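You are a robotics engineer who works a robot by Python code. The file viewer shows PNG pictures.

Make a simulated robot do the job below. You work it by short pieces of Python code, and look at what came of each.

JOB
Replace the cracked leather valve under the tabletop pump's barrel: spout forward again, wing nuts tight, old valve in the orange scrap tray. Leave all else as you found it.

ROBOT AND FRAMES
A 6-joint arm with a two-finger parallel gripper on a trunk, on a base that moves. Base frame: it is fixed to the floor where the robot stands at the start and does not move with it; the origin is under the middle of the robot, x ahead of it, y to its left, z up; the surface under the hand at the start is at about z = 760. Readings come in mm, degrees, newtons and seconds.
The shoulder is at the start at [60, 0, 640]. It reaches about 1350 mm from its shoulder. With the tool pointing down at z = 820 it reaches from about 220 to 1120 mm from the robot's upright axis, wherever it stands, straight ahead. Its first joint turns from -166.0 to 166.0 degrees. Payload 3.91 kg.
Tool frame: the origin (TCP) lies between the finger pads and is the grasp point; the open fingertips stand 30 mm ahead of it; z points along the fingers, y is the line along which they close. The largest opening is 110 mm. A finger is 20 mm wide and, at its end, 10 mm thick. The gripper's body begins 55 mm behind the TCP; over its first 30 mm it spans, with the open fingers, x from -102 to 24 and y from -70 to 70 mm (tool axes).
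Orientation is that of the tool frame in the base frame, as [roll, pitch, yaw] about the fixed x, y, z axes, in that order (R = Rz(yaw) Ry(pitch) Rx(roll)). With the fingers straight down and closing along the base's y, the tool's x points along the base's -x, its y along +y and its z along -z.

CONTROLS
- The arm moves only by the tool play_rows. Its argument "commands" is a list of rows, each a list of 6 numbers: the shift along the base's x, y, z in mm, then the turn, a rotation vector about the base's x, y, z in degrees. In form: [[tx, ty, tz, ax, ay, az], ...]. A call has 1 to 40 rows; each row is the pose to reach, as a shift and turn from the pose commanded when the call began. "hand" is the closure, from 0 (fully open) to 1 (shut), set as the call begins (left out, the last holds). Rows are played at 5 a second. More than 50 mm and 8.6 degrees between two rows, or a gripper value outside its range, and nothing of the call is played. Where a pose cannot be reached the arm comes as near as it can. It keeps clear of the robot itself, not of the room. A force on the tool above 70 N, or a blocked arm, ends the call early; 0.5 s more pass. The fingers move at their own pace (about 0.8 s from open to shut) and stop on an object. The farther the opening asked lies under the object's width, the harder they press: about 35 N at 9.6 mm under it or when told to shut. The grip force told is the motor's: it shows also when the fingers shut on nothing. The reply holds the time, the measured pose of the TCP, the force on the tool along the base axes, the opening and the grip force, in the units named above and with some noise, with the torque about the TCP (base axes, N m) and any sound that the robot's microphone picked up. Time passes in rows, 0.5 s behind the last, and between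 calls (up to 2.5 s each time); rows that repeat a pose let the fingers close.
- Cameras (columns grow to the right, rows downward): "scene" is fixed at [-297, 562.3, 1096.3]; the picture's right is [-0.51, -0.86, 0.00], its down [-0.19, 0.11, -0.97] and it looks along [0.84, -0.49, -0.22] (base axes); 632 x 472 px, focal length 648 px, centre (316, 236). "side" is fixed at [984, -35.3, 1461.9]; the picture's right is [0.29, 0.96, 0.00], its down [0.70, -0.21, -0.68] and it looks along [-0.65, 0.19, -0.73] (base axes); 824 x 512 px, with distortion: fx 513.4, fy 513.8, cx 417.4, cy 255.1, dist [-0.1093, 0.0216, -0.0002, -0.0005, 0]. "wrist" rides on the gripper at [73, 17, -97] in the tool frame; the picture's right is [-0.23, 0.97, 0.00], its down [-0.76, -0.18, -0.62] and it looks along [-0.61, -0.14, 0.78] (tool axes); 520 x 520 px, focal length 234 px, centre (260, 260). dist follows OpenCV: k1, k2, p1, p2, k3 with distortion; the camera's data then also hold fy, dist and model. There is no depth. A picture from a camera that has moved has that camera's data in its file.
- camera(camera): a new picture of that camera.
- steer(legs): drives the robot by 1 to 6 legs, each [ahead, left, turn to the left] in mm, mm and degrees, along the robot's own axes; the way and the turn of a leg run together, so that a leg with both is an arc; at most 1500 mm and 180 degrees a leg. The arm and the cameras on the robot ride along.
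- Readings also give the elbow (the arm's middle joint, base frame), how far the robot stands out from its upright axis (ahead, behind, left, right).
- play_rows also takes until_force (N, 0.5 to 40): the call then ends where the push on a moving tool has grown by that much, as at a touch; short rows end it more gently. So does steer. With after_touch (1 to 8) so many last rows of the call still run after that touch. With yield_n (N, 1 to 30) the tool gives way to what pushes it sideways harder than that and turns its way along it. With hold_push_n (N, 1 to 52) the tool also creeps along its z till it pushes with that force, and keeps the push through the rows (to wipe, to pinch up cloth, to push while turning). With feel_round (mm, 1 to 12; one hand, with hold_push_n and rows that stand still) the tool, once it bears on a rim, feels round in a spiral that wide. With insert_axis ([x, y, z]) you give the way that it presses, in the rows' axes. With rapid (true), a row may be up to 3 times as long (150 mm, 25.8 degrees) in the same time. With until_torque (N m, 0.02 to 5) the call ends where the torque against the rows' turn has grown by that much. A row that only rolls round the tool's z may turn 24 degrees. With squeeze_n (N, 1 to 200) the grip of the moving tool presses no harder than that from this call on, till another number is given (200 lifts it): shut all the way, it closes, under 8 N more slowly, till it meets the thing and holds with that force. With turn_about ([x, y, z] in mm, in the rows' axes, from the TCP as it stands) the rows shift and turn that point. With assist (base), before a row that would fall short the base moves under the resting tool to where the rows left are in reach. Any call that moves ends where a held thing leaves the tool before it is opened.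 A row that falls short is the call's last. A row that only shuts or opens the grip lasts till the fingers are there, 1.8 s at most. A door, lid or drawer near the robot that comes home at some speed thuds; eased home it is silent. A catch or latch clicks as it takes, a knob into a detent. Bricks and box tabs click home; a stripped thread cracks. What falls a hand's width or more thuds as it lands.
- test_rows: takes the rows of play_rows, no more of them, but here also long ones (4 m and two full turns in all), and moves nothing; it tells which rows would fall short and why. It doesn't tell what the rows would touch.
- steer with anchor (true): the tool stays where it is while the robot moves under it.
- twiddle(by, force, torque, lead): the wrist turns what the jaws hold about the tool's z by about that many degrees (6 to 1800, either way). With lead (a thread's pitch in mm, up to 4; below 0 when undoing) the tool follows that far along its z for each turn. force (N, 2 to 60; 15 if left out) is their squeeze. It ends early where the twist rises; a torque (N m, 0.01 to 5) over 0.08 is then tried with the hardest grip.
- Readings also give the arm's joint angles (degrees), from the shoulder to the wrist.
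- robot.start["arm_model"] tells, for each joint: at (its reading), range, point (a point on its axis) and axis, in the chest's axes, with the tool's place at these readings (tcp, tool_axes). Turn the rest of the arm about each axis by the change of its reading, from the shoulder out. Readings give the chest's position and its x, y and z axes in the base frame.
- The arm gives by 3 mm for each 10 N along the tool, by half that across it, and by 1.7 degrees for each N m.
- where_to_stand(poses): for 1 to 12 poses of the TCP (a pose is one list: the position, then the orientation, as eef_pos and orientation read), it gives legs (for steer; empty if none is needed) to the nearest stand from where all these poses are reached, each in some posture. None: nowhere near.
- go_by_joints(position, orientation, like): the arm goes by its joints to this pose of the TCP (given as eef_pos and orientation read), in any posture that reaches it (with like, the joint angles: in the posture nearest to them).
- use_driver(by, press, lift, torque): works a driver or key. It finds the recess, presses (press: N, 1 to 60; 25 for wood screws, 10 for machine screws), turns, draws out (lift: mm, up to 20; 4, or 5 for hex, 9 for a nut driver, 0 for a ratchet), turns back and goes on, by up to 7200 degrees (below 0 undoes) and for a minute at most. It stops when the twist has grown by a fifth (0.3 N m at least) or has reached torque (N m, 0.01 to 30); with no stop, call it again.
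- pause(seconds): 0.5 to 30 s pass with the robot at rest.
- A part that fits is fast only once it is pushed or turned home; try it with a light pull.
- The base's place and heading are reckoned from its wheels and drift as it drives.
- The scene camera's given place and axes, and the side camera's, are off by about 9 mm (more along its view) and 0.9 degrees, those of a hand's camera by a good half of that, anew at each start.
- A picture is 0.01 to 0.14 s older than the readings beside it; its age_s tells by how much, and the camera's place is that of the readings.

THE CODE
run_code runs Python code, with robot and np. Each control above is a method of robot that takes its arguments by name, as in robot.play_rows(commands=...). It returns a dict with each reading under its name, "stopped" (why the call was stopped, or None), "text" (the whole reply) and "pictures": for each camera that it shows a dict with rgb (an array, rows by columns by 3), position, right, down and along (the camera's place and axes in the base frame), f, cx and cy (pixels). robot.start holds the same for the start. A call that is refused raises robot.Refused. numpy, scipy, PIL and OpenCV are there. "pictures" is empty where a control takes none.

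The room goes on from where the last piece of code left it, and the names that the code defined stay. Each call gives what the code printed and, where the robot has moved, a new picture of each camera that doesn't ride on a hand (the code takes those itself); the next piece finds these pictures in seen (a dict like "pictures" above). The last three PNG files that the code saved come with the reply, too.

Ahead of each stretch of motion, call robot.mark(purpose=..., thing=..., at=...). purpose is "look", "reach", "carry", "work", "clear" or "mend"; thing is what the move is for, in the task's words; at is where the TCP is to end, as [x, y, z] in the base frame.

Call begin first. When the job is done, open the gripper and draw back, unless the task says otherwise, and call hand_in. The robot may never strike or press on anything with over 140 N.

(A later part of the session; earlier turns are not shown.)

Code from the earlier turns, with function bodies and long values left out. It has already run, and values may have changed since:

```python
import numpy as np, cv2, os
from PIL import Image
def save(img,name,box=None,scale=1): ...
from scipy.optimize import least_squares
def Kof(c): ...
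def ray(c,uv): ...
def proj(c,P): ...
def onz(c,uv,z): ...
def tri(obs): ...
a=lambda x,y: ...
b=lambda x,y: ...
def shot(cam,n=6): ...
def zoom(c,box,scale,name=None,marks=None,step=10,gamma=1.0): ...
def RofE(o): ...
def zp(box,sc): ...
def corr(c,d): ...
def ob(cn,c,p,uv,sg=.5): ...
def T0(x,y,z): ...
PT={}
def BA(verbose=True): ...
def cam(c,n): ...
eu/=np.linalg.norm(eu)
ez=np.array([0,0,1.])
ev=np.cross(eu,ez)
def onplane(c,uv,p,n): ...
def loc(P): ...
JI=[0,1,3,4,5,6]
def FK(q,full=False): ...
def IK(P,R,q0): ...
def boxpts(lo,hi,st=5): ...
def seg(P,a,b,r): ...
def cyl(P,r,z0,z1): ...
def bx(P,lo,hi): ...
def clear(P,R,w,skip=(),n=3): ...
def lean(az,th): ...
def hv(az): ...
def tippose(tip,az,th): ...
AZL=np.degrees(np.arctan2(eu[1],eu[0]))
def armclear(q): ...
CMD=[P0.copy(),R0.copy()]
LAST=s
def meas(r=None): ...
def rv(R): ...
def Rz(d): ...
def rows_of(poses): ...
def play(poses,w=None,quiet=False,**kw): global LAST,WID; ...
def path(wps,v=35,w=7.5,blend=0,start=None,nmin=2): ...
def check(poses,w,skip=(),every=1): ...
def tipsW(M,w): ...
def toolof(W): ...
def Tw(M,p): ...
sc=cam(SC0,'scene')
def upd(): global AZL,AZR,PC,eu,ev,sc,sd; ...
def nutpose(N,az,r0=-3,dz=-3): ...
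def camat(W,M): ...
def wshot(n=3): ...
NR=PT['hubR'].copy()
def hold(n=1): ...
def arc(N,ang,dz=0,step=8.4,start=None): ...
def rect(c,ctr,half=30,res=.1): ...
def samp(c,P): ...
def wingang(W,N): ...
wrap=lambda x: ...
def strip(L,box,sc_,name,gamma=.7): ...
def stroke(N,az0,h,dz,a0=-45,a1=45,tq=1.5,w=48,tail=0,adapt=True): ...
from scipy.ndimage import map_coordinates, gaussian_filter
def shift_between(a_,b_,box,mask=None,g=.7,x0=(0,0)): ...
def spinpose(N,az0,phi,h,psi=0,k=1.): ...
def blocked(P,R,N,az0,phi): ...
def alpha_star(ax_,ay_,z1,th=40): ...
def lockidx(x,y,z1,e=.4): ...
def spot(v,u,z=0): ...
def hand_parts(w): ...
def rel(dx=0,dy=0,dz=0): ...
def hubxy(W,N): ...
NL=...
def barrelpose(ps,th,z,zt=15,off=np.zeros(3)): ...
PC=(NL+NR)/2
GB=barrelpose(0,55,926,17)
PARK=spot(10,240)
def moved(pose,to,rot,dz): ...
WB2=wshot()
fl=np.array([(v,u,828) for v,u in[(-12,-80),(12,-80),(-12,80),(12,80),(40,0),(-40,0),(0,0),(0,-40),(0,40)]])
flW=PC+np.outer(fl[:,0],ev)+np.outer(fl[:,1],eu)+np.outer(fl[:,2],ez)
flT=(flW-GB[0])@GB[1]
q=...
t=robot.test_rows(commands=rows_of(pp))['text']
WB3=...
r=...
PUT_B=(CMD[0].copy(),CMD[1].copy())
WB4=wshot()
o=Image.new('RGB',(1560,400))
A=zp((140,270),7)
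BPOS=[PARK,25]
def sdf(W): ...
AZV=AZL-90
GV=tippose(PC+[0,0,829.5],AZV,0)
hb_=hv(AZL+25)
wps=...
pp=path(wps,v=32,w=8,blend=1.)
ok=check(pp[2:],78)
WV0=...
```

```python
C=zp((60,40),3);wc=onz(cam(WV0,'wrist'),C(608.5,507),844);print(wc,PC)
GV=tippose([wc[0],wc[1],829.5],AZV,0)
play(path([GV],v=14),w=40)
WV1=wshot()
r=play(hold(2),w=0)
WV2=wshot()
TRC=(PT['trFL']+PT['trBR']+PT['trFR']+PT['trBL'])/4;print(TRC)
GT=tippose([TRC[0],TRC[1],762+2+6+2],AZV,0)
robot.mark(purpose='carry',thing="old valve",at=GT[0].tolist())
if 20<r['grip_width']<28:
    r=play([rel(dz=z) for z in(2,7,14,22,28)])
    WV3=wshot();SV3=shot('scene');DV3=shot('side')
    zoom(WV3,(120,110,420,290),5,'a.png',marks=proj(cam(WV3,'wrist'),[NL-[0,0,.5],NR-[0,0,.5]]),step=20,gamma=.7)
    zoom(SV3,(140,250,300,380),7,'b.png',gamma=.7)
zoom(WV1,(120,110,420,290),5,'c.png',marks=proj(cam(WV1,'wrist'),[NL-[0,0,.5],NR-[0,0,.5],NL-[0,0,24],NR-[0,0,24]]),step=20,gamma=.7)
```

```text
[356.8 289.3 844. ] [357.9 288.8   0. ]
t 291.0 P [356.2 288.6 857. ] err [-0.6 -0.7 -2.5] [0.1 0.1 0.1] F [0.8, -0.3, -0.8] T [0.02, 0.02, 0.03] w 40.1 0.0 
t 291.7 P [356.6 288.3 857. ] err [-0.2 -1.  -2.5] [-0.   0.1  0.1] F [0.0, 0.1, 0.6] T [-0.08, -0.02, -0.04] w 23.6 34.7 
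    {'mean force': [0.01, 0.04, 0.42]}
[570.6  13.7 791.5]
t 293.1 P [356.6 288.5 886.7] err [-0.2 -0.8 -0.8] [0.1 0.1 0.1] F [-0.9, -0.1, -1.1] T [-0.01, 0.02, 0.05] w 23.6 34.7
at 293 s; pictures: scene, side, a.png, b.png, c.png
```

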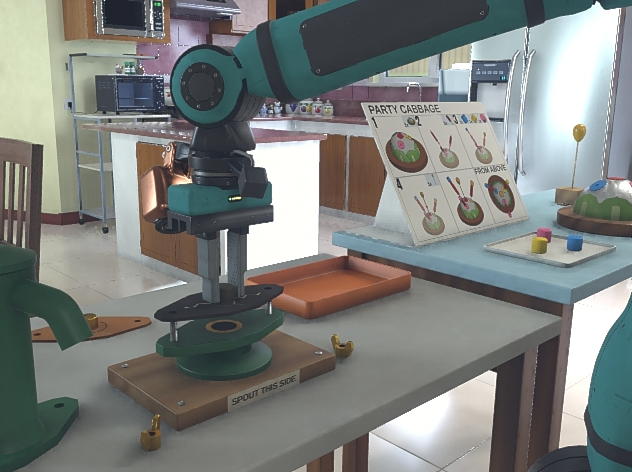

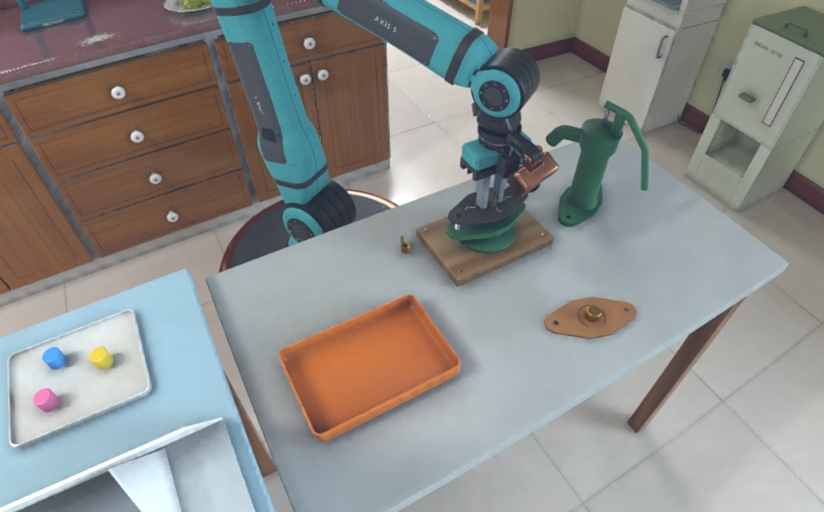

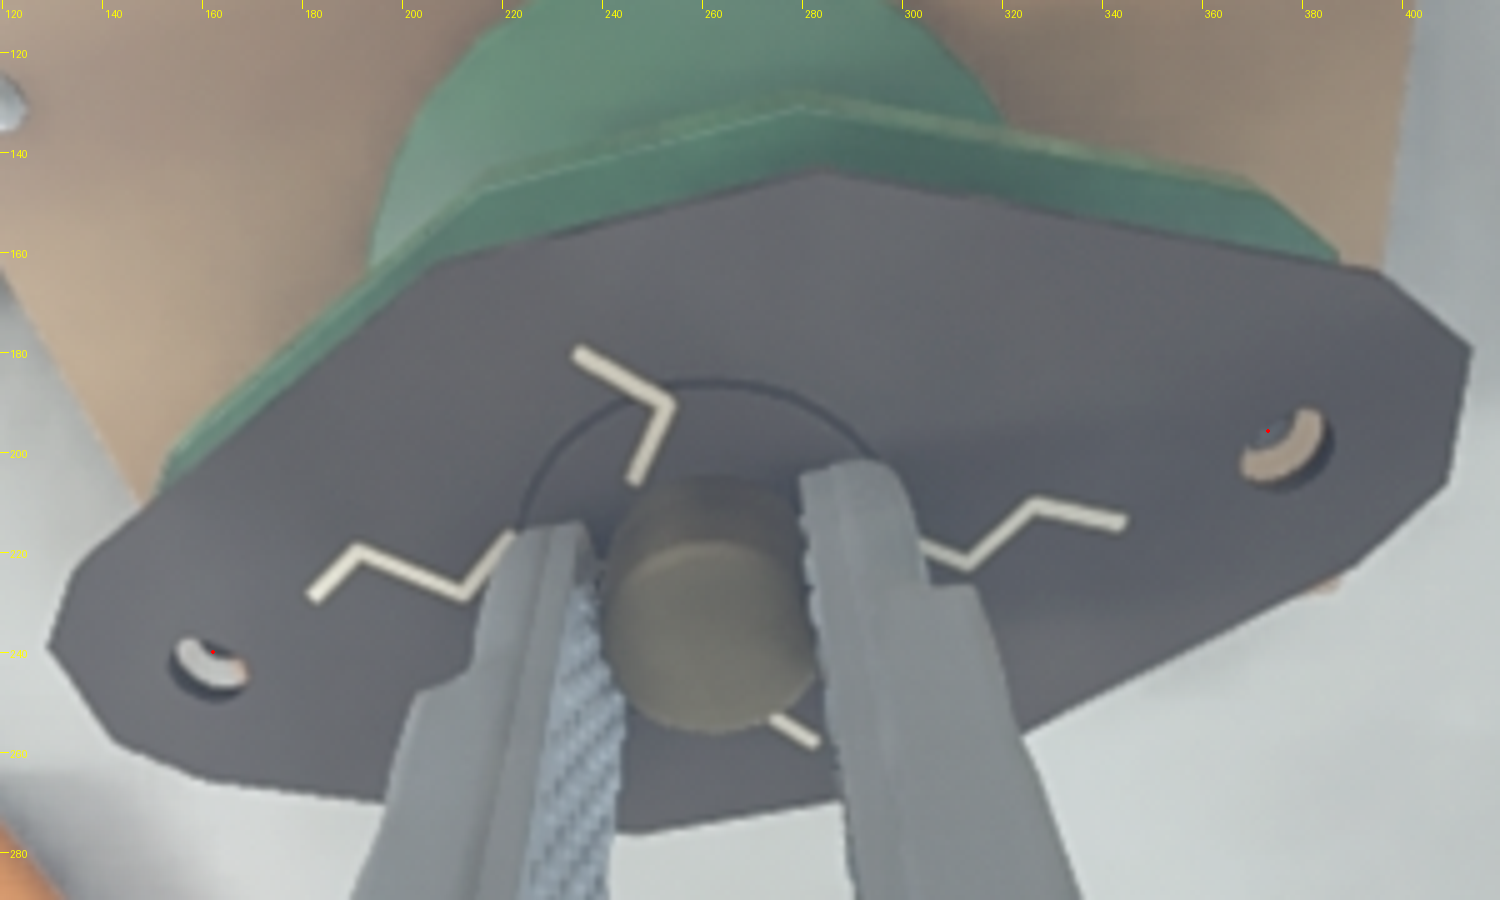

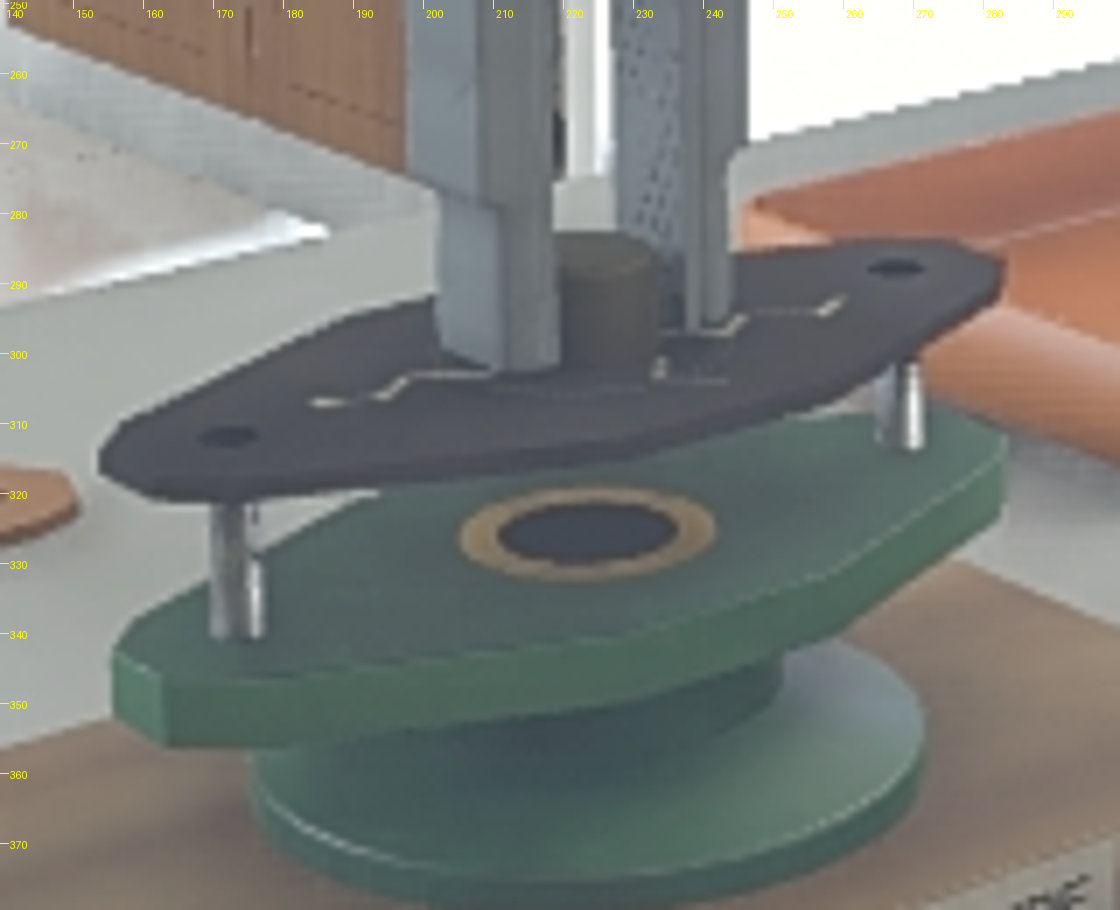

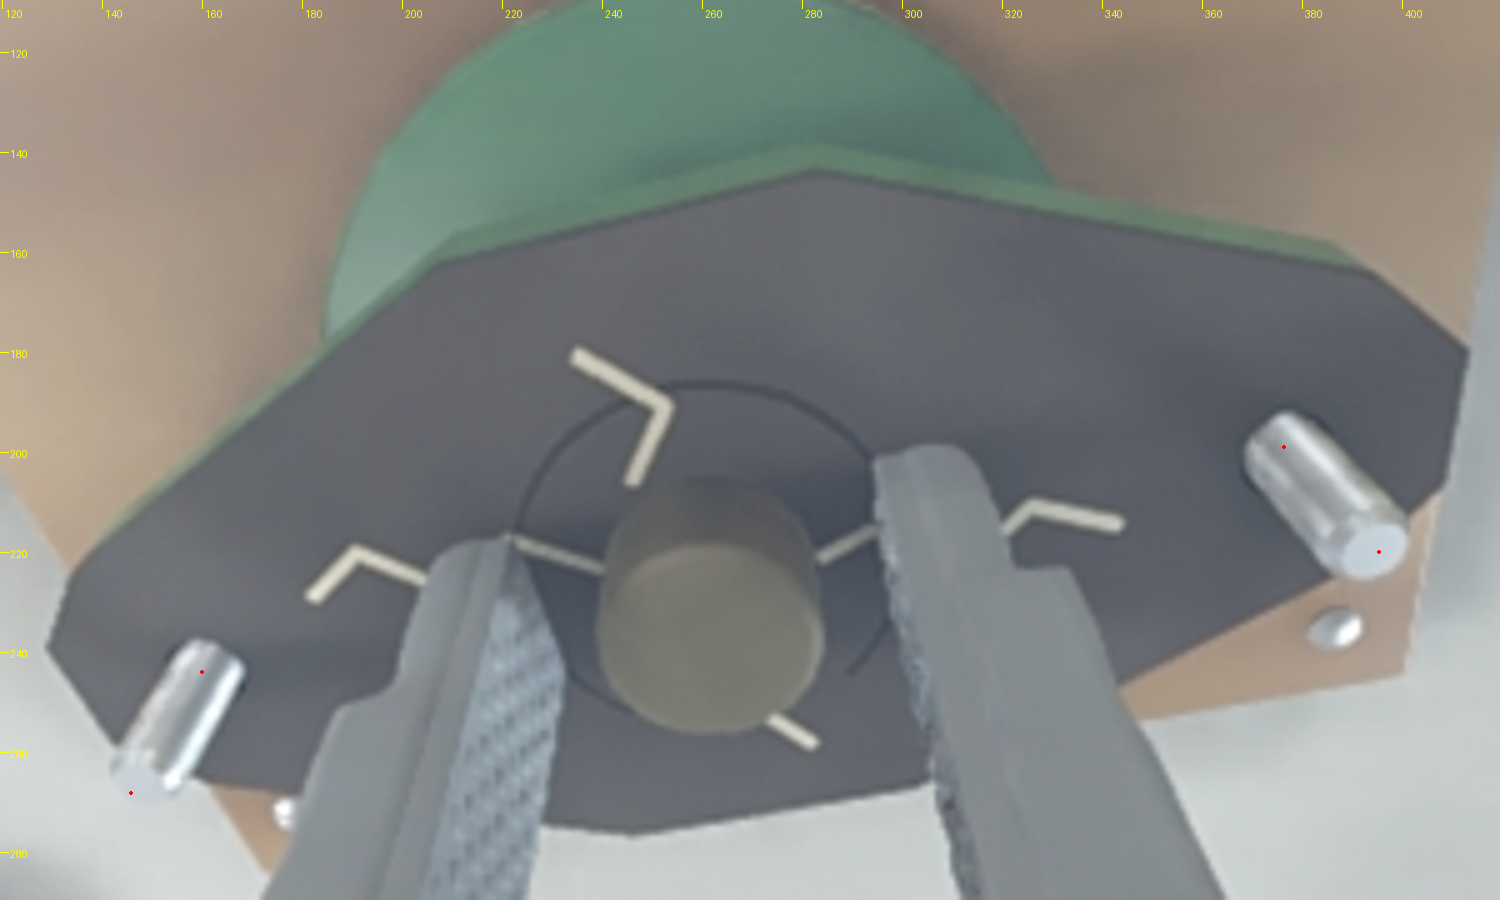

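```python
pp=path([rel(dz=22),(GT[0]+[0,0,95],GT[1]),(GT[0]+[0,0,5],GT[1])],v=35,blend=.9)
pp=[rel(dz=5)]+pp+[(GT[0]+[0,0,.5],GT[1])]
ok=check(pp,24,skip=[('fingers','tray'),('fingers','table')]);print([tuple(np.round(p[0]-CMD[0])) for p in pp[:4]])
if ok and ok>10:
    r=play(pp)
    if r['contact_force'][2]<.5: r=play([rel(dz=-1.6)])
    WL=wshot();zoom(WL,(0,0,520,340),2,'a.png',step=20)
```

```text
17 rows ok [ -1.5  -3.5 122.8  -0.   60.7 -11.4] [(32.3, 'copper', 'tray', 16), (39.0, 'fingers', 'base', 0), (60.3, 'copper', 'table', 16), (66.5, 'body', 'tray', 16)]
[(np.float64(0.0), np.float64(0.0), np.float64(5.0)), (np.float64(1.0), np.float64(-1.0), np.float64(14.0)), (np.float64(15.0), np.float64(-19.0), np.float64(20.0)), (np.float64(35.0), np.float64(-45.0), np.float64(20.0))]
t 297.1 P [570.3  11.6 801.2] err [-0.3 -2.1 -1.3] [ 0.  -0.1  0.1] F [-0.1, 0.1, -0.9] T [-0.01, -0.02, 0.01] w 23.6 34.9 
t 297.6 P [570.2  11.9 800.8] err [-0.4 -1.8 -0.1] [-0.  -0.   0.1] F [-0.1, -0.6, 1.5] T [0.04, 0.08, -0.02] w 23.6 34.9
at 298 s; pictures: scene, side, a.png
```

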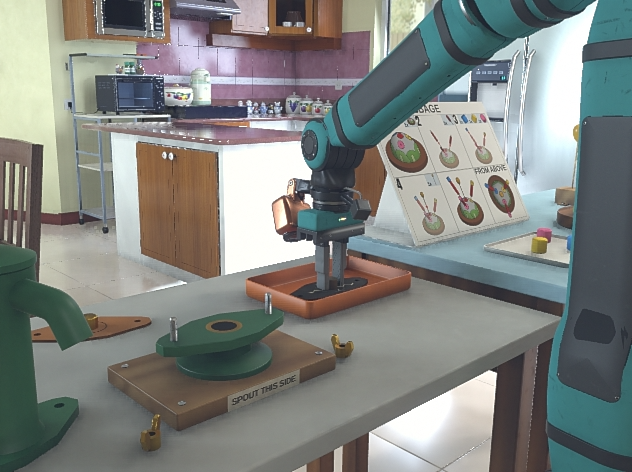

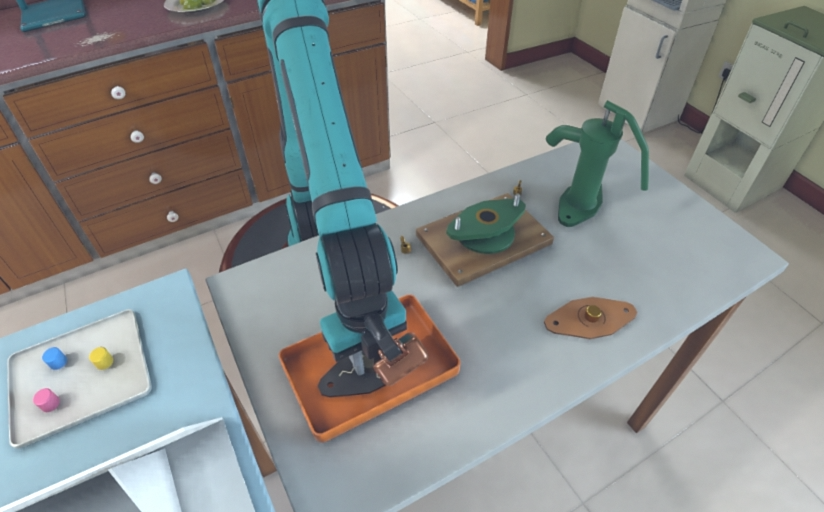

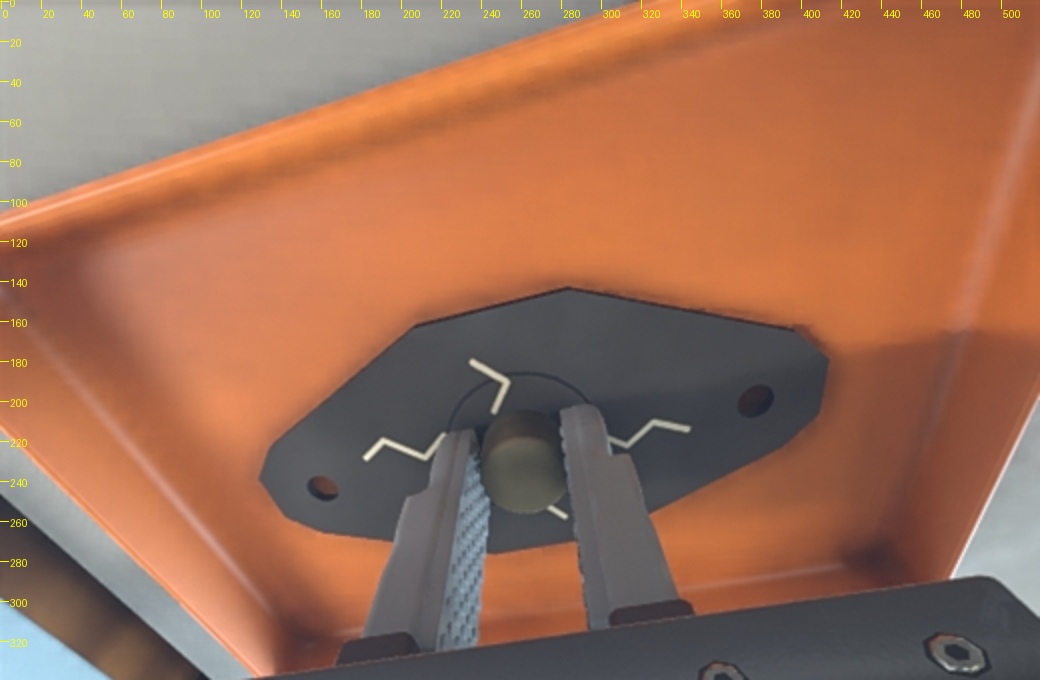

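```python
robot.mark(purpose='clear',thing="old valve",at=(CMD[0]+[0,0,60]).tolist())
play(hold(1),w=44)
d=PT['nvL']-PT['nvR'];AZN=np.degrees(np.arctan2(d[1],d[0]))-90;c_=(PT['nvL']+PT['nvR'])/2
GN=tippose([c_[0]-.5,c_[1],768.5],AZN,0)
robot.mark(purpose='reach',thing="new leather valve",at=GN[0].tolist())
pp=path([rel(dz=70),(GN[0]+[0,0,72],GN[1]),(GN[0]+[0,0,22],GN[1])],v=38,blend=.8)+[(GN[0]+[0,0,z],GN[1]) for z in(12,6)]
ok=check(pp,44,skip=[('fingers','tray'),('fingers','table')])
if ok and ok>10:
    play(pp)
    WN0=wshot()
    zoom(WN0,(120,110,420,290),5,'a.png',marks=proj(cam(WN0,'wrist'),[PT['nvL'],PT['nvR'],PT['nvW']]),step=20)
```

```text
t 298.5 P [571.1  11.3 800.3] err [ 0.5 -2.4 -0.6] [-0.   0.1  0.1] F [-0.1, 0.9, -0.3] T [-0.04, 0.0, -0.02] w 43.5 0.0 
    {'mean force': [0.02, 0.12, 0.62]}
17 rows ok [-37.2   9.8 107.2  -0.   63.   42.6] [(47.4, 'copper', 'tray', 0), (62.3, 'copper', 'table', 16), (81.5, 'body', 'tray', 0), (96.5, 'body', 'table', 16)]
t 302.3 P [582.1 396.1 803.5] err [-0.8 -0.1 -1. ] [-0.1 -0.1  0. ] F [-0.2, 0.1, 0.3] T [-0.03, -0.02, 0.01] w 43.5 0.0
at 302 s; pictures: scene, side, a.png
```

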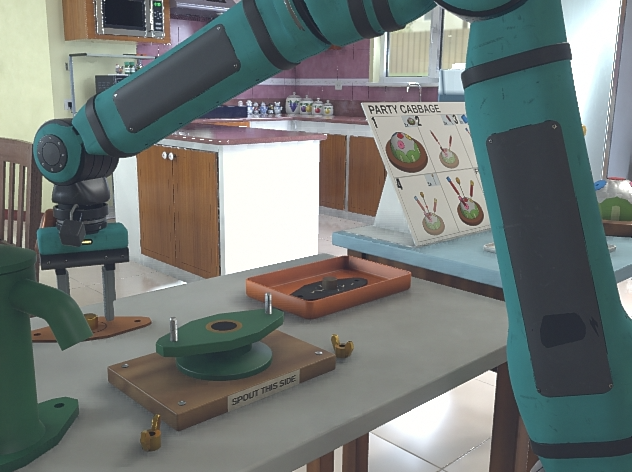

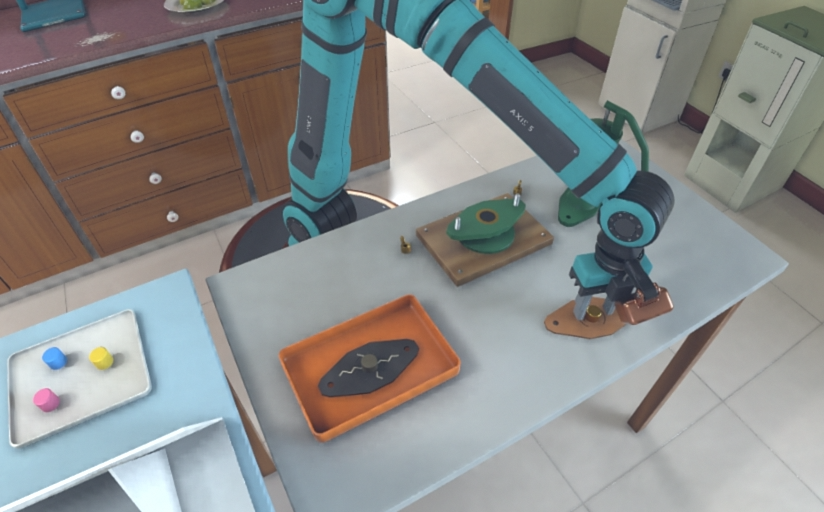

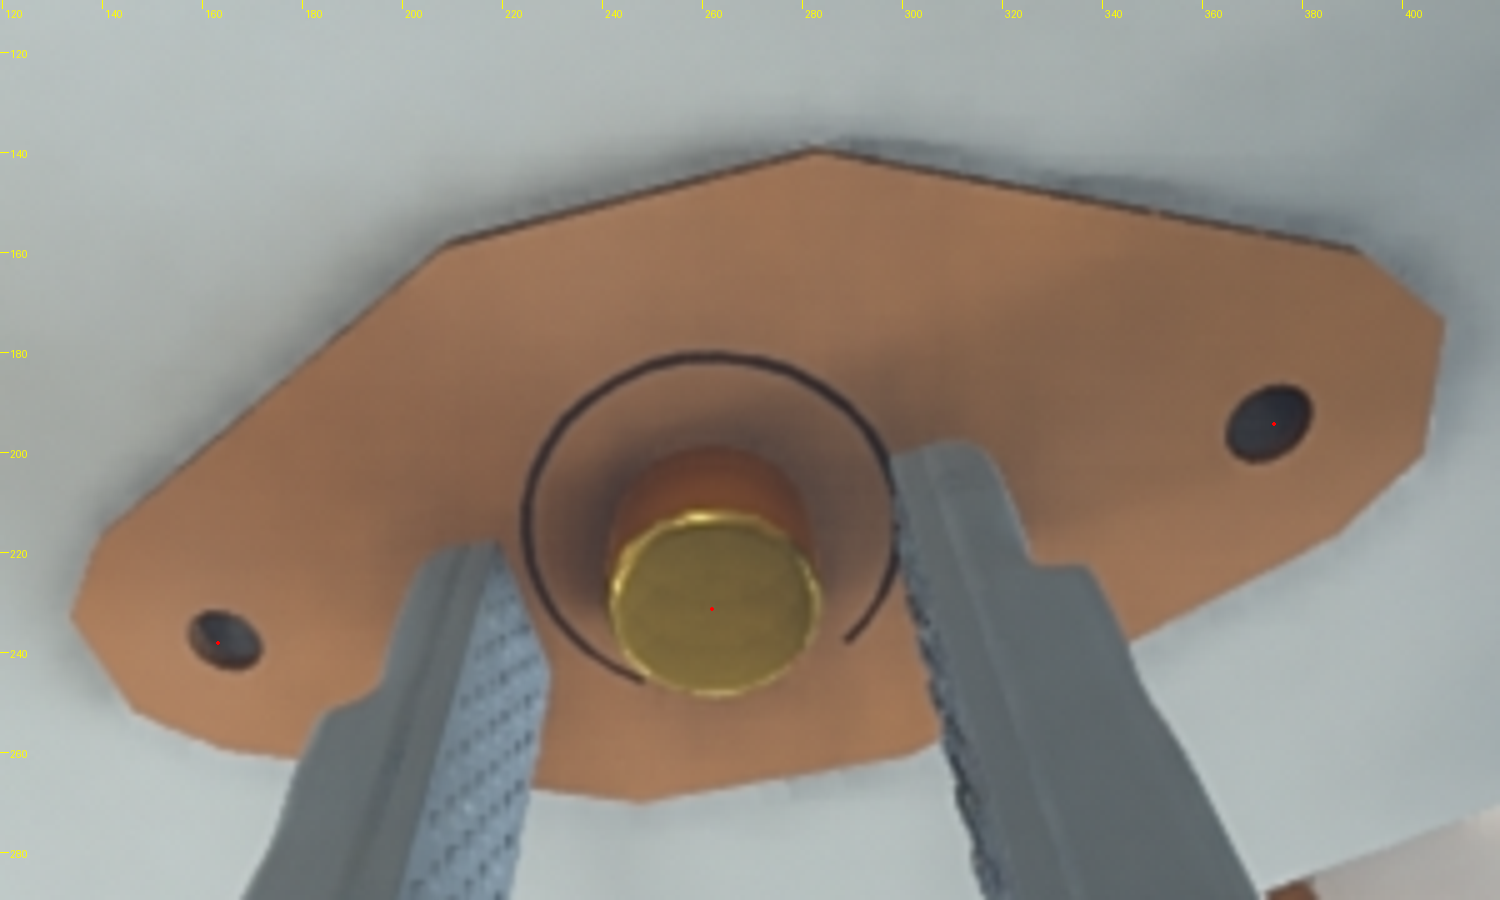

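```python
C=zp((120,110),5)
oldf=[C(210,670),C(1287,450),C(47,648),C(1473,349),C(1448,483),C(113,743),C(640,835),C(1378,270),C(75,572)]
newf=[C(226,640),C(1269,423),C(70,617),C(1446,321),C(1423,454),C(133,712),C(641,804),C(1355,246),C(100,540)]
c3=cam(WV3,'wrist');VM=np.array([WV3['M'][1].T@(onz(c3,uv,854.5)-WV3['M'][0]) for uv in oldf])
def fitvalve(W,uvs,idx=None):
    c=cam(W,'wrist');P,R=W['M'];V=VM if idx is None else VM[idx]
    f=lambda x:(proj(c,V@(Rz(x[3])@R).T+P+x[:3])-np.array(uvs)).ravel()
    r=least_squares(f,np.zeros(4))
    with np.printoptions(precision=2): print('fit',r.x,'res',np.abs(r.fun).max().round(2))
    return r.x
x=fitvalve(WN0,newf)
GN=(CMD[0]+x[:3],Rz(x[3])@CMD[1]);print(GN[0])
if np.linalg.norm(x[:2])<3 and -8<x[2]<-3:
    play([GN]);r=play(hold(2),w=0)
    WN1=wshot()
    if 20<r['grip_width']<28:
        robot.mark(purpose='carry',thing="new leather valve",at=GV[0].tolist())
        pp=[rel(dz=4)]
        pp+=path([(CMD[0]+[-25,-12,118],CMD[1]),(GV[0]+[0,0,58],GV[1]),(GV[0]+[0,0,38],GV[1])],v=30,blend=.9,start=pp[-1])+[(GV[0]+[0,0,z],GV[1]) for z in(32,29)]
        ok=check(pp,24,skip=[('fingers','table')]);print([tuple(np.round(loc(p[0]-[0,0,36])).tolist()) for p in pp])
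        if ok and ok>10:
            play(pp)
            WN2=wshot();SN2=shot('scene');DN2=shot('side')
            zoom(WN2,(120,110,420,290),5,'a.png',marks=oldf,step=20,gamma=.7)
            zoom(SN2,(140,250,300,380),7,'b.png',gamma=.7)
```

```text
fit [-0.38  0.36 -6.51  0.02] res 0.51
[582.5 396.5 798. ]
t 302.9 P [582.1 396.2 796.2] err [-0.4 -0.3 -1.8] [-0.1 -0.1  0. ] F [0.2, -0.8, 0.3] T [-0.02, -0.03, -0.03] w 43.5 0.0 
t 303.7 P [582.3 396.1 795.9] err [-0.2 -0.4 -2.1] [-0.1 -0.1  0. ] F [-0.5, 0.2, 0.1] T [0.06, -0.03, 0.0] w 23.6 35.1 
    {'mean force': [-0.15, 0.14, 1.02]}
17 rows ok [-44.3 -16.1 124.6  -0.   71.5  31.4] [(35.0, 'fingers', 'base', 16), (59.8, 'copper', 'table', 0), (78.5, 'fingers', 'board', 16), (84.9, 'copper', 'base', 16)]
[(243.0, 55.0, 766.0), (240.0, 54.0, 778.0), (234.0, 53.0, 803.0), (228.0, 51.0, 831.0), (221.0, 50.0, 858.0), (207.0, 47.0, 875.0), (183.0, 41.0, 880.0), (155.0, 35.0, 880.0), (127.0, 29.0, 881.0), (100.0, 23.0, 881.0), (72.0, 17.0, 881.0), (45.0, 11.0, 881.0), (18.0, 5.0, 880.0), (-0.0, 1.0, 873.0), (-1.0, 1.0, 862.0), (-1.0, 1.0, 856.0), (-1.0, 1.0, 852.0)]
t 307.5 P [356.4 287.5 887.9] err [-0.4 -1.8 -0.6] [ 0.3 -0.   0.1] F [-0.1, -1.3, -0.3] T [-0.01, -0.01, 0.0] w 23.6 34.8
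at 307 s; pictures: scene, side, a.png, b.png
```

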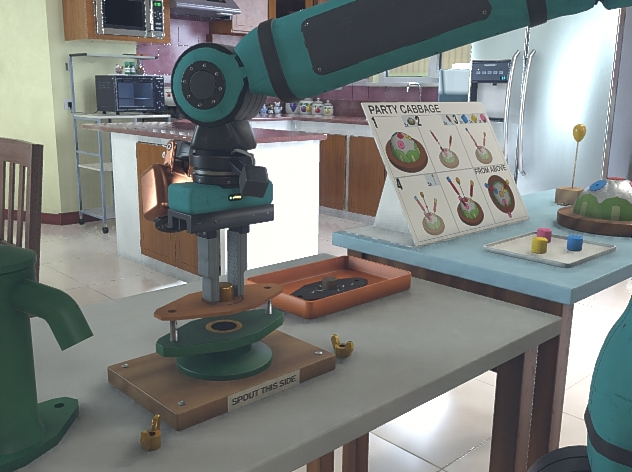

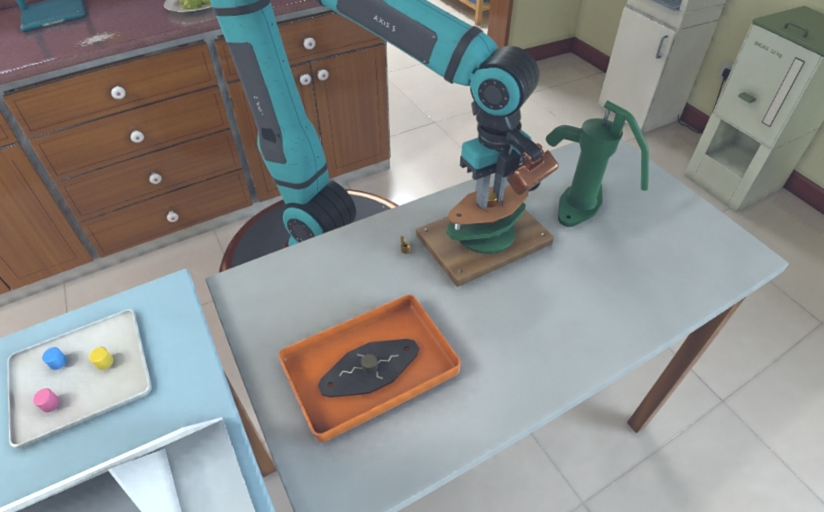

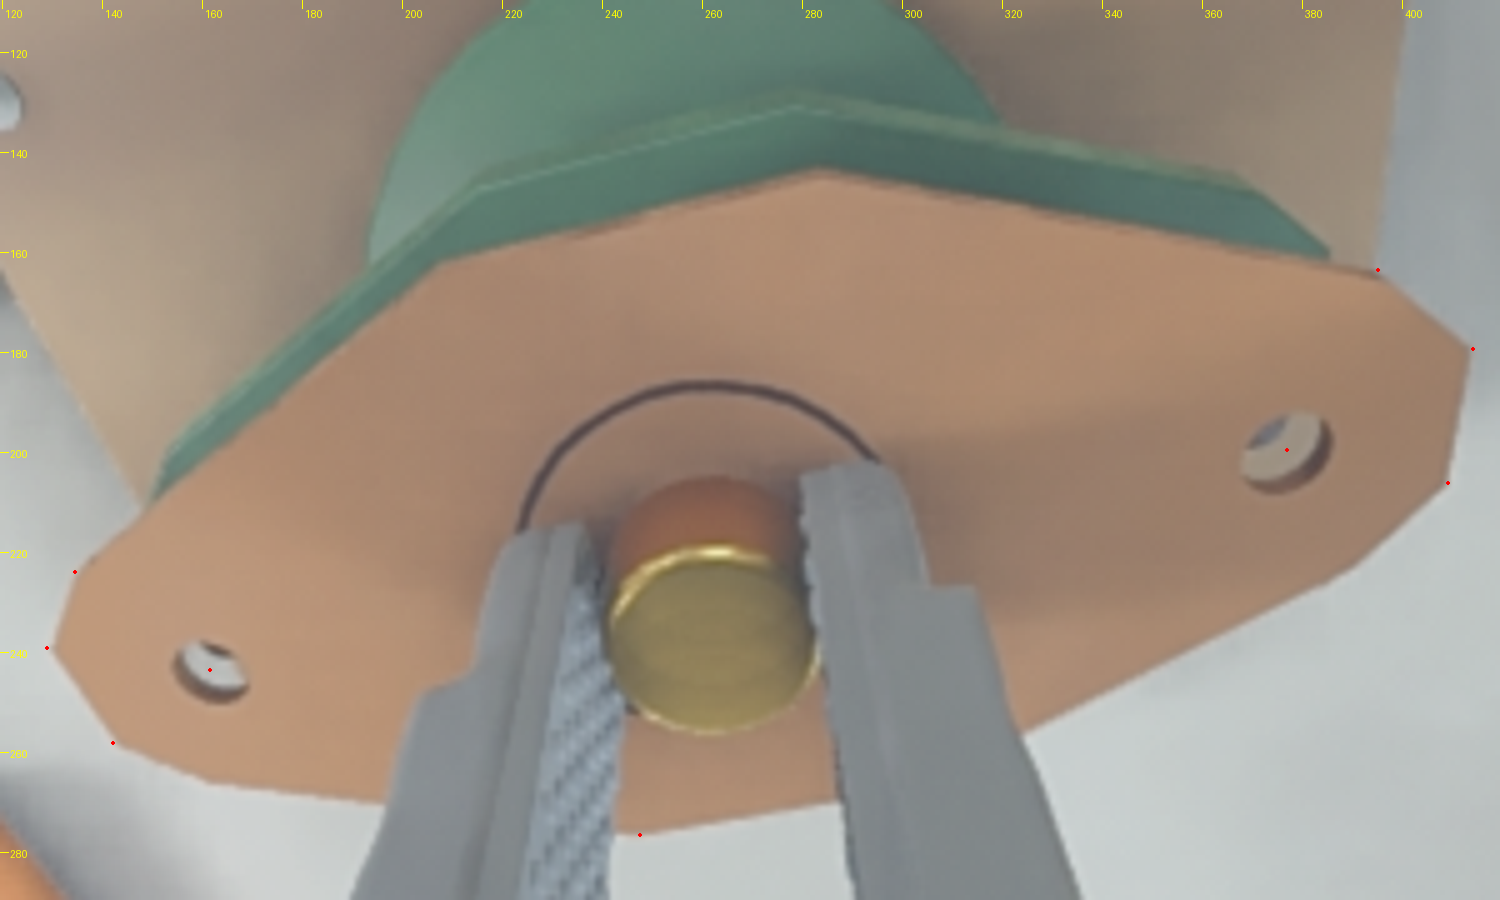

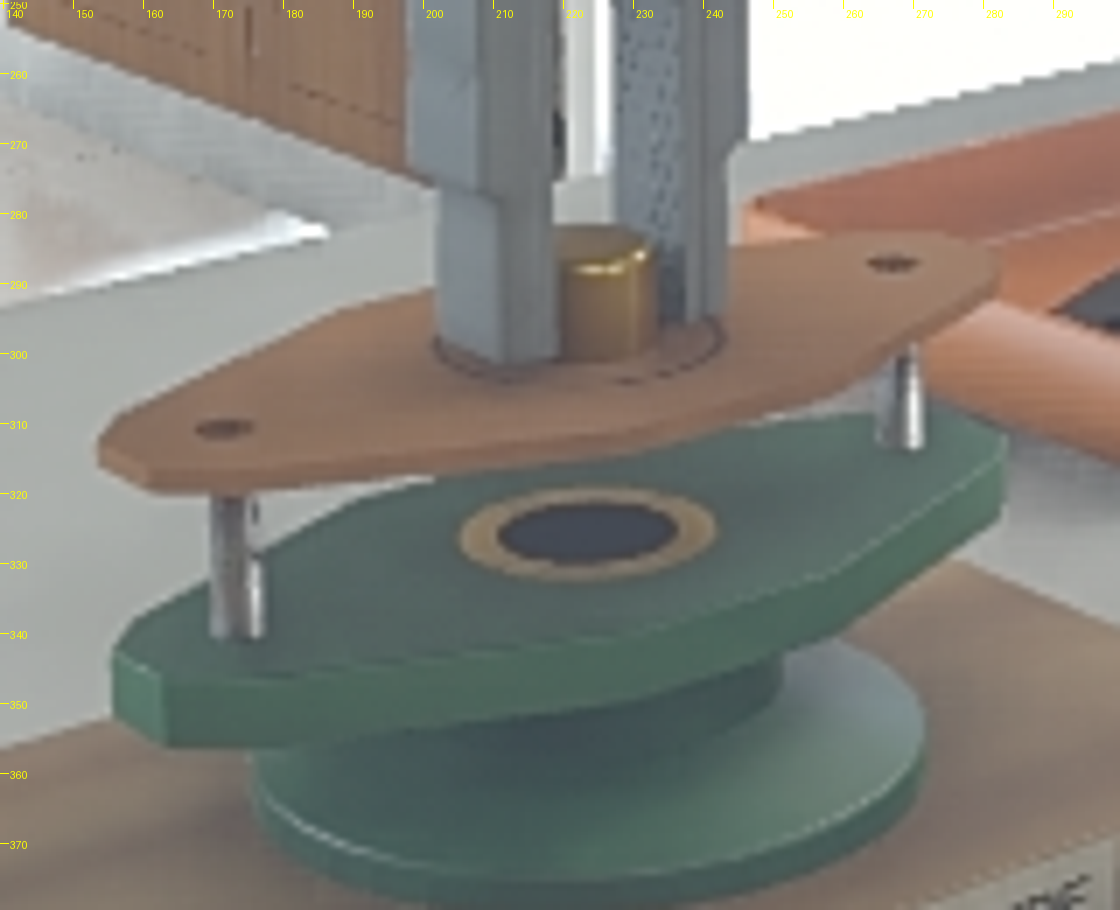

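```python
A=zp((140,250),7)
print(proj(sc,[NL+[0,0,5],NR+[0,0,5]]),A(224,429),A(891,263))
with np.printoptions(precision=2):
    print(shift_between(WV3,WN2,(112,120,128,138)),shift_between(WV3,WN2,(265,122,300,138)),shift_between(WV3,WN2,(360,140,385,156)))
GV2=(GV[0]-.85*eu-.1*ev,GV[1])
at=lambda G,z:(G[0]+[0,0,z],G[1])
r=play([at(GV2,28),at(GV2,26),at(GV2,24),at(GV2,22.5)])
if r['contact_force'][2]<3:
    r=play([at(GV2,z) for z in(18,12,6,2,-.3)])
WN3=wshot();SN3=shot('scene')
zoom(WN3,(120,110,420,290),5,'a.png',marks=oldf,step=20,gamma=.7)
zoom(SN3,(140,250,300,380),7,'b.png',gamma=.7)
```

```text
[[172.6 312.4]
 [267.7 288. ]] (171.5, 310.7857142857143) (266.7857142857143, 287.07142857142856)
[-0.59 -0.41  1.03] [-0.42  0.06  1.03] [-2.   -0.64  1.04]
t 308.6 P [357.3 287.9 880.8] err [ 0.4 -0.6 -1.2] [ 0.2 -0.1  0.1] F [-0.2, 0.3, -1.7] T [-0.02, 0.01, -0.03] w 23.6 35.4 
t 309.8 P [355.9 286.3 858.7] err [-1.  -2.2 -0.5] [ 0.  -0.2  0.2] F [0.6, -0.7, 2.2] T [-0.16, 0.02, 0.02] w 23.7 34.8
at 310 s; pictures: scene, side, a.png, b.png
```

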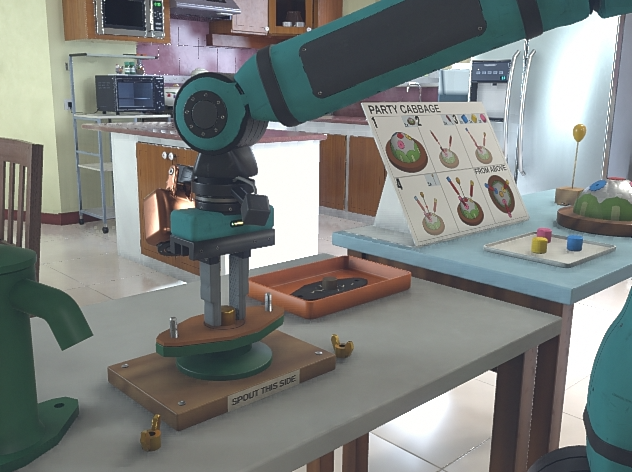

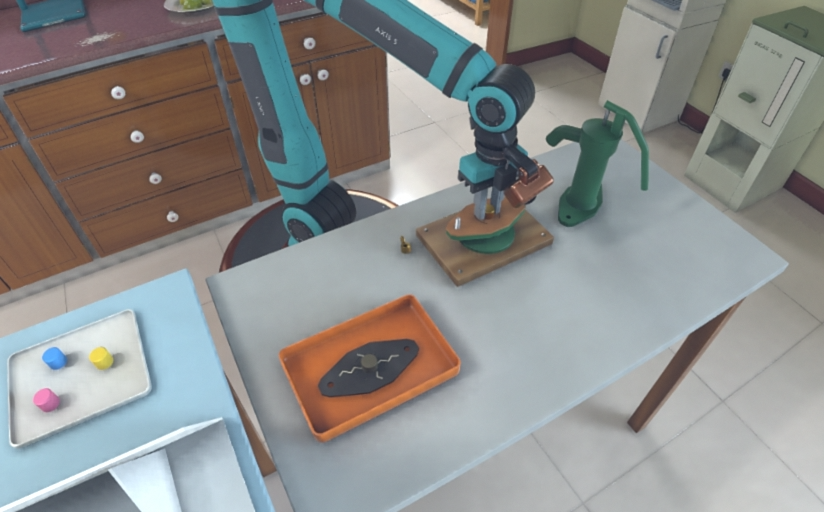

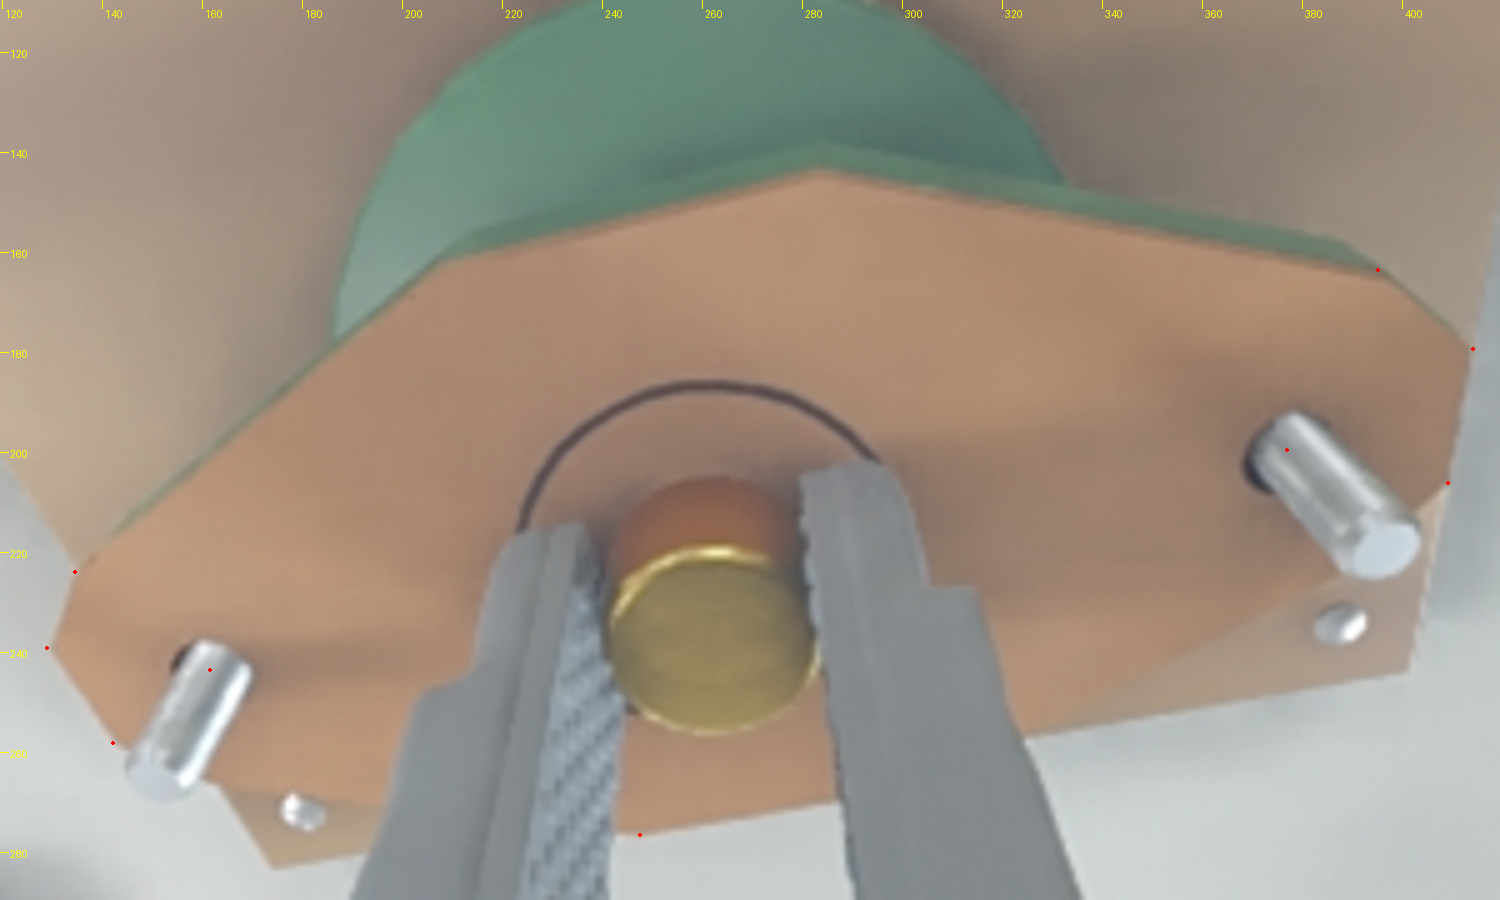

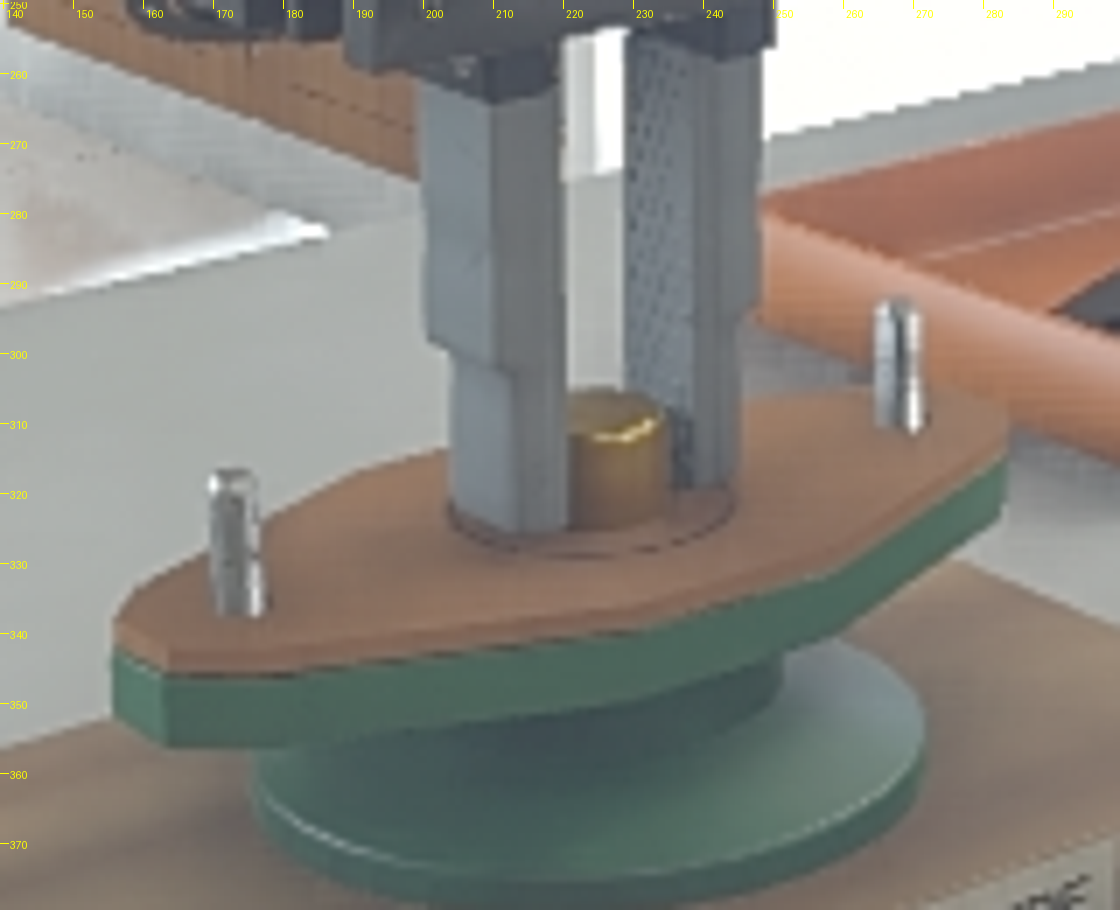

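```python
GP=moved(GB,PARK,25,-66)
wps=[at(GV2,45),tippose(spot(0,20,930),AZV+5,0),tippose(spot(5,170,1040),AZL-50,10),tippose(PARK+55*hb_+[0,0,1040],AZL-10,25),tippose(PARK+85*hb_+[0,0,940],AZL+18,42),(GP[0]+62*hb_+[0,0,6],GP[1]),(GP[0]+16*hb_,GP[1])]
pp=path(wps,v=32,w=8,blend=1.)+[(GP[0]+6*hb_,GP[1]),GP];ok=check(pp[2:],78)
if ok and ok>6:
    robot.mark(purpose='clear',thing="new leather valve",at=wps[0][0].tolist())
    play(hold(1),w=60)
    WN4=wshot();SN4=shot('scene')
    robot.mark(purpose='reach',thing="pump's barrel",at=GP[0].tolist())
    play(pp,w=78)
    WB6=wshot();SB6=shot('scene');DB6=shot('side')
    zoom(SB6,(140,270,300,380),7,'b.png',gamma=.7)
    def edges(W):
        g=gaussian_filter(W['rgb'].astype(float),(.8,.8,0));l=np.log(g+15);return np.sqrt((np.gradient(l,axis=0)**2+np.gradient(l,axis=1)**2).sum(2))
    def overlay(Wa,Wb,box,sc_,name,k=2500):
        a_,b_=edges(Wa),edges(Wb);zoom(np.clip(np.dstack([a_,b_,b_])*k,0,255).astype(np.uint8),box,sc_,name,step=20)
    overlay(WB2,WB6,(0,0,520,340),3,'a.png')
```

```text
25 rows ok [-78.1  13.1 105.3 -39.6 101.  -43.2] [(8.9, 'body', 'barrel', 24), (11.0, 'fingers', 'barrel', 22), (18.6, 'fingers', 'spout', 24), (35.6, 'fingers', 'handle', 14)]
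t 310.4 P [357.7 286.7 857.7] err [ 0.8 -1.8 -1.5] [-0.   0.1  0.2] F [-0.1, -0.3, -0.2] T [-0.02, 0.0, -0.01] w 59.4 0.1 
    {'mean force': [0.29, 0.15, 0.72]}
t 316.3 P [305.8 535.4 867.7] err [ 0.2 -0.5 -2.1] [-0.2  0.1 -0. ] F [-0.8, -0.2, 0.6] T [0.01, 0.01, 0.01] w 77.5 0.0
at 316 s; pictures: scene, side, b.png, a.png
```

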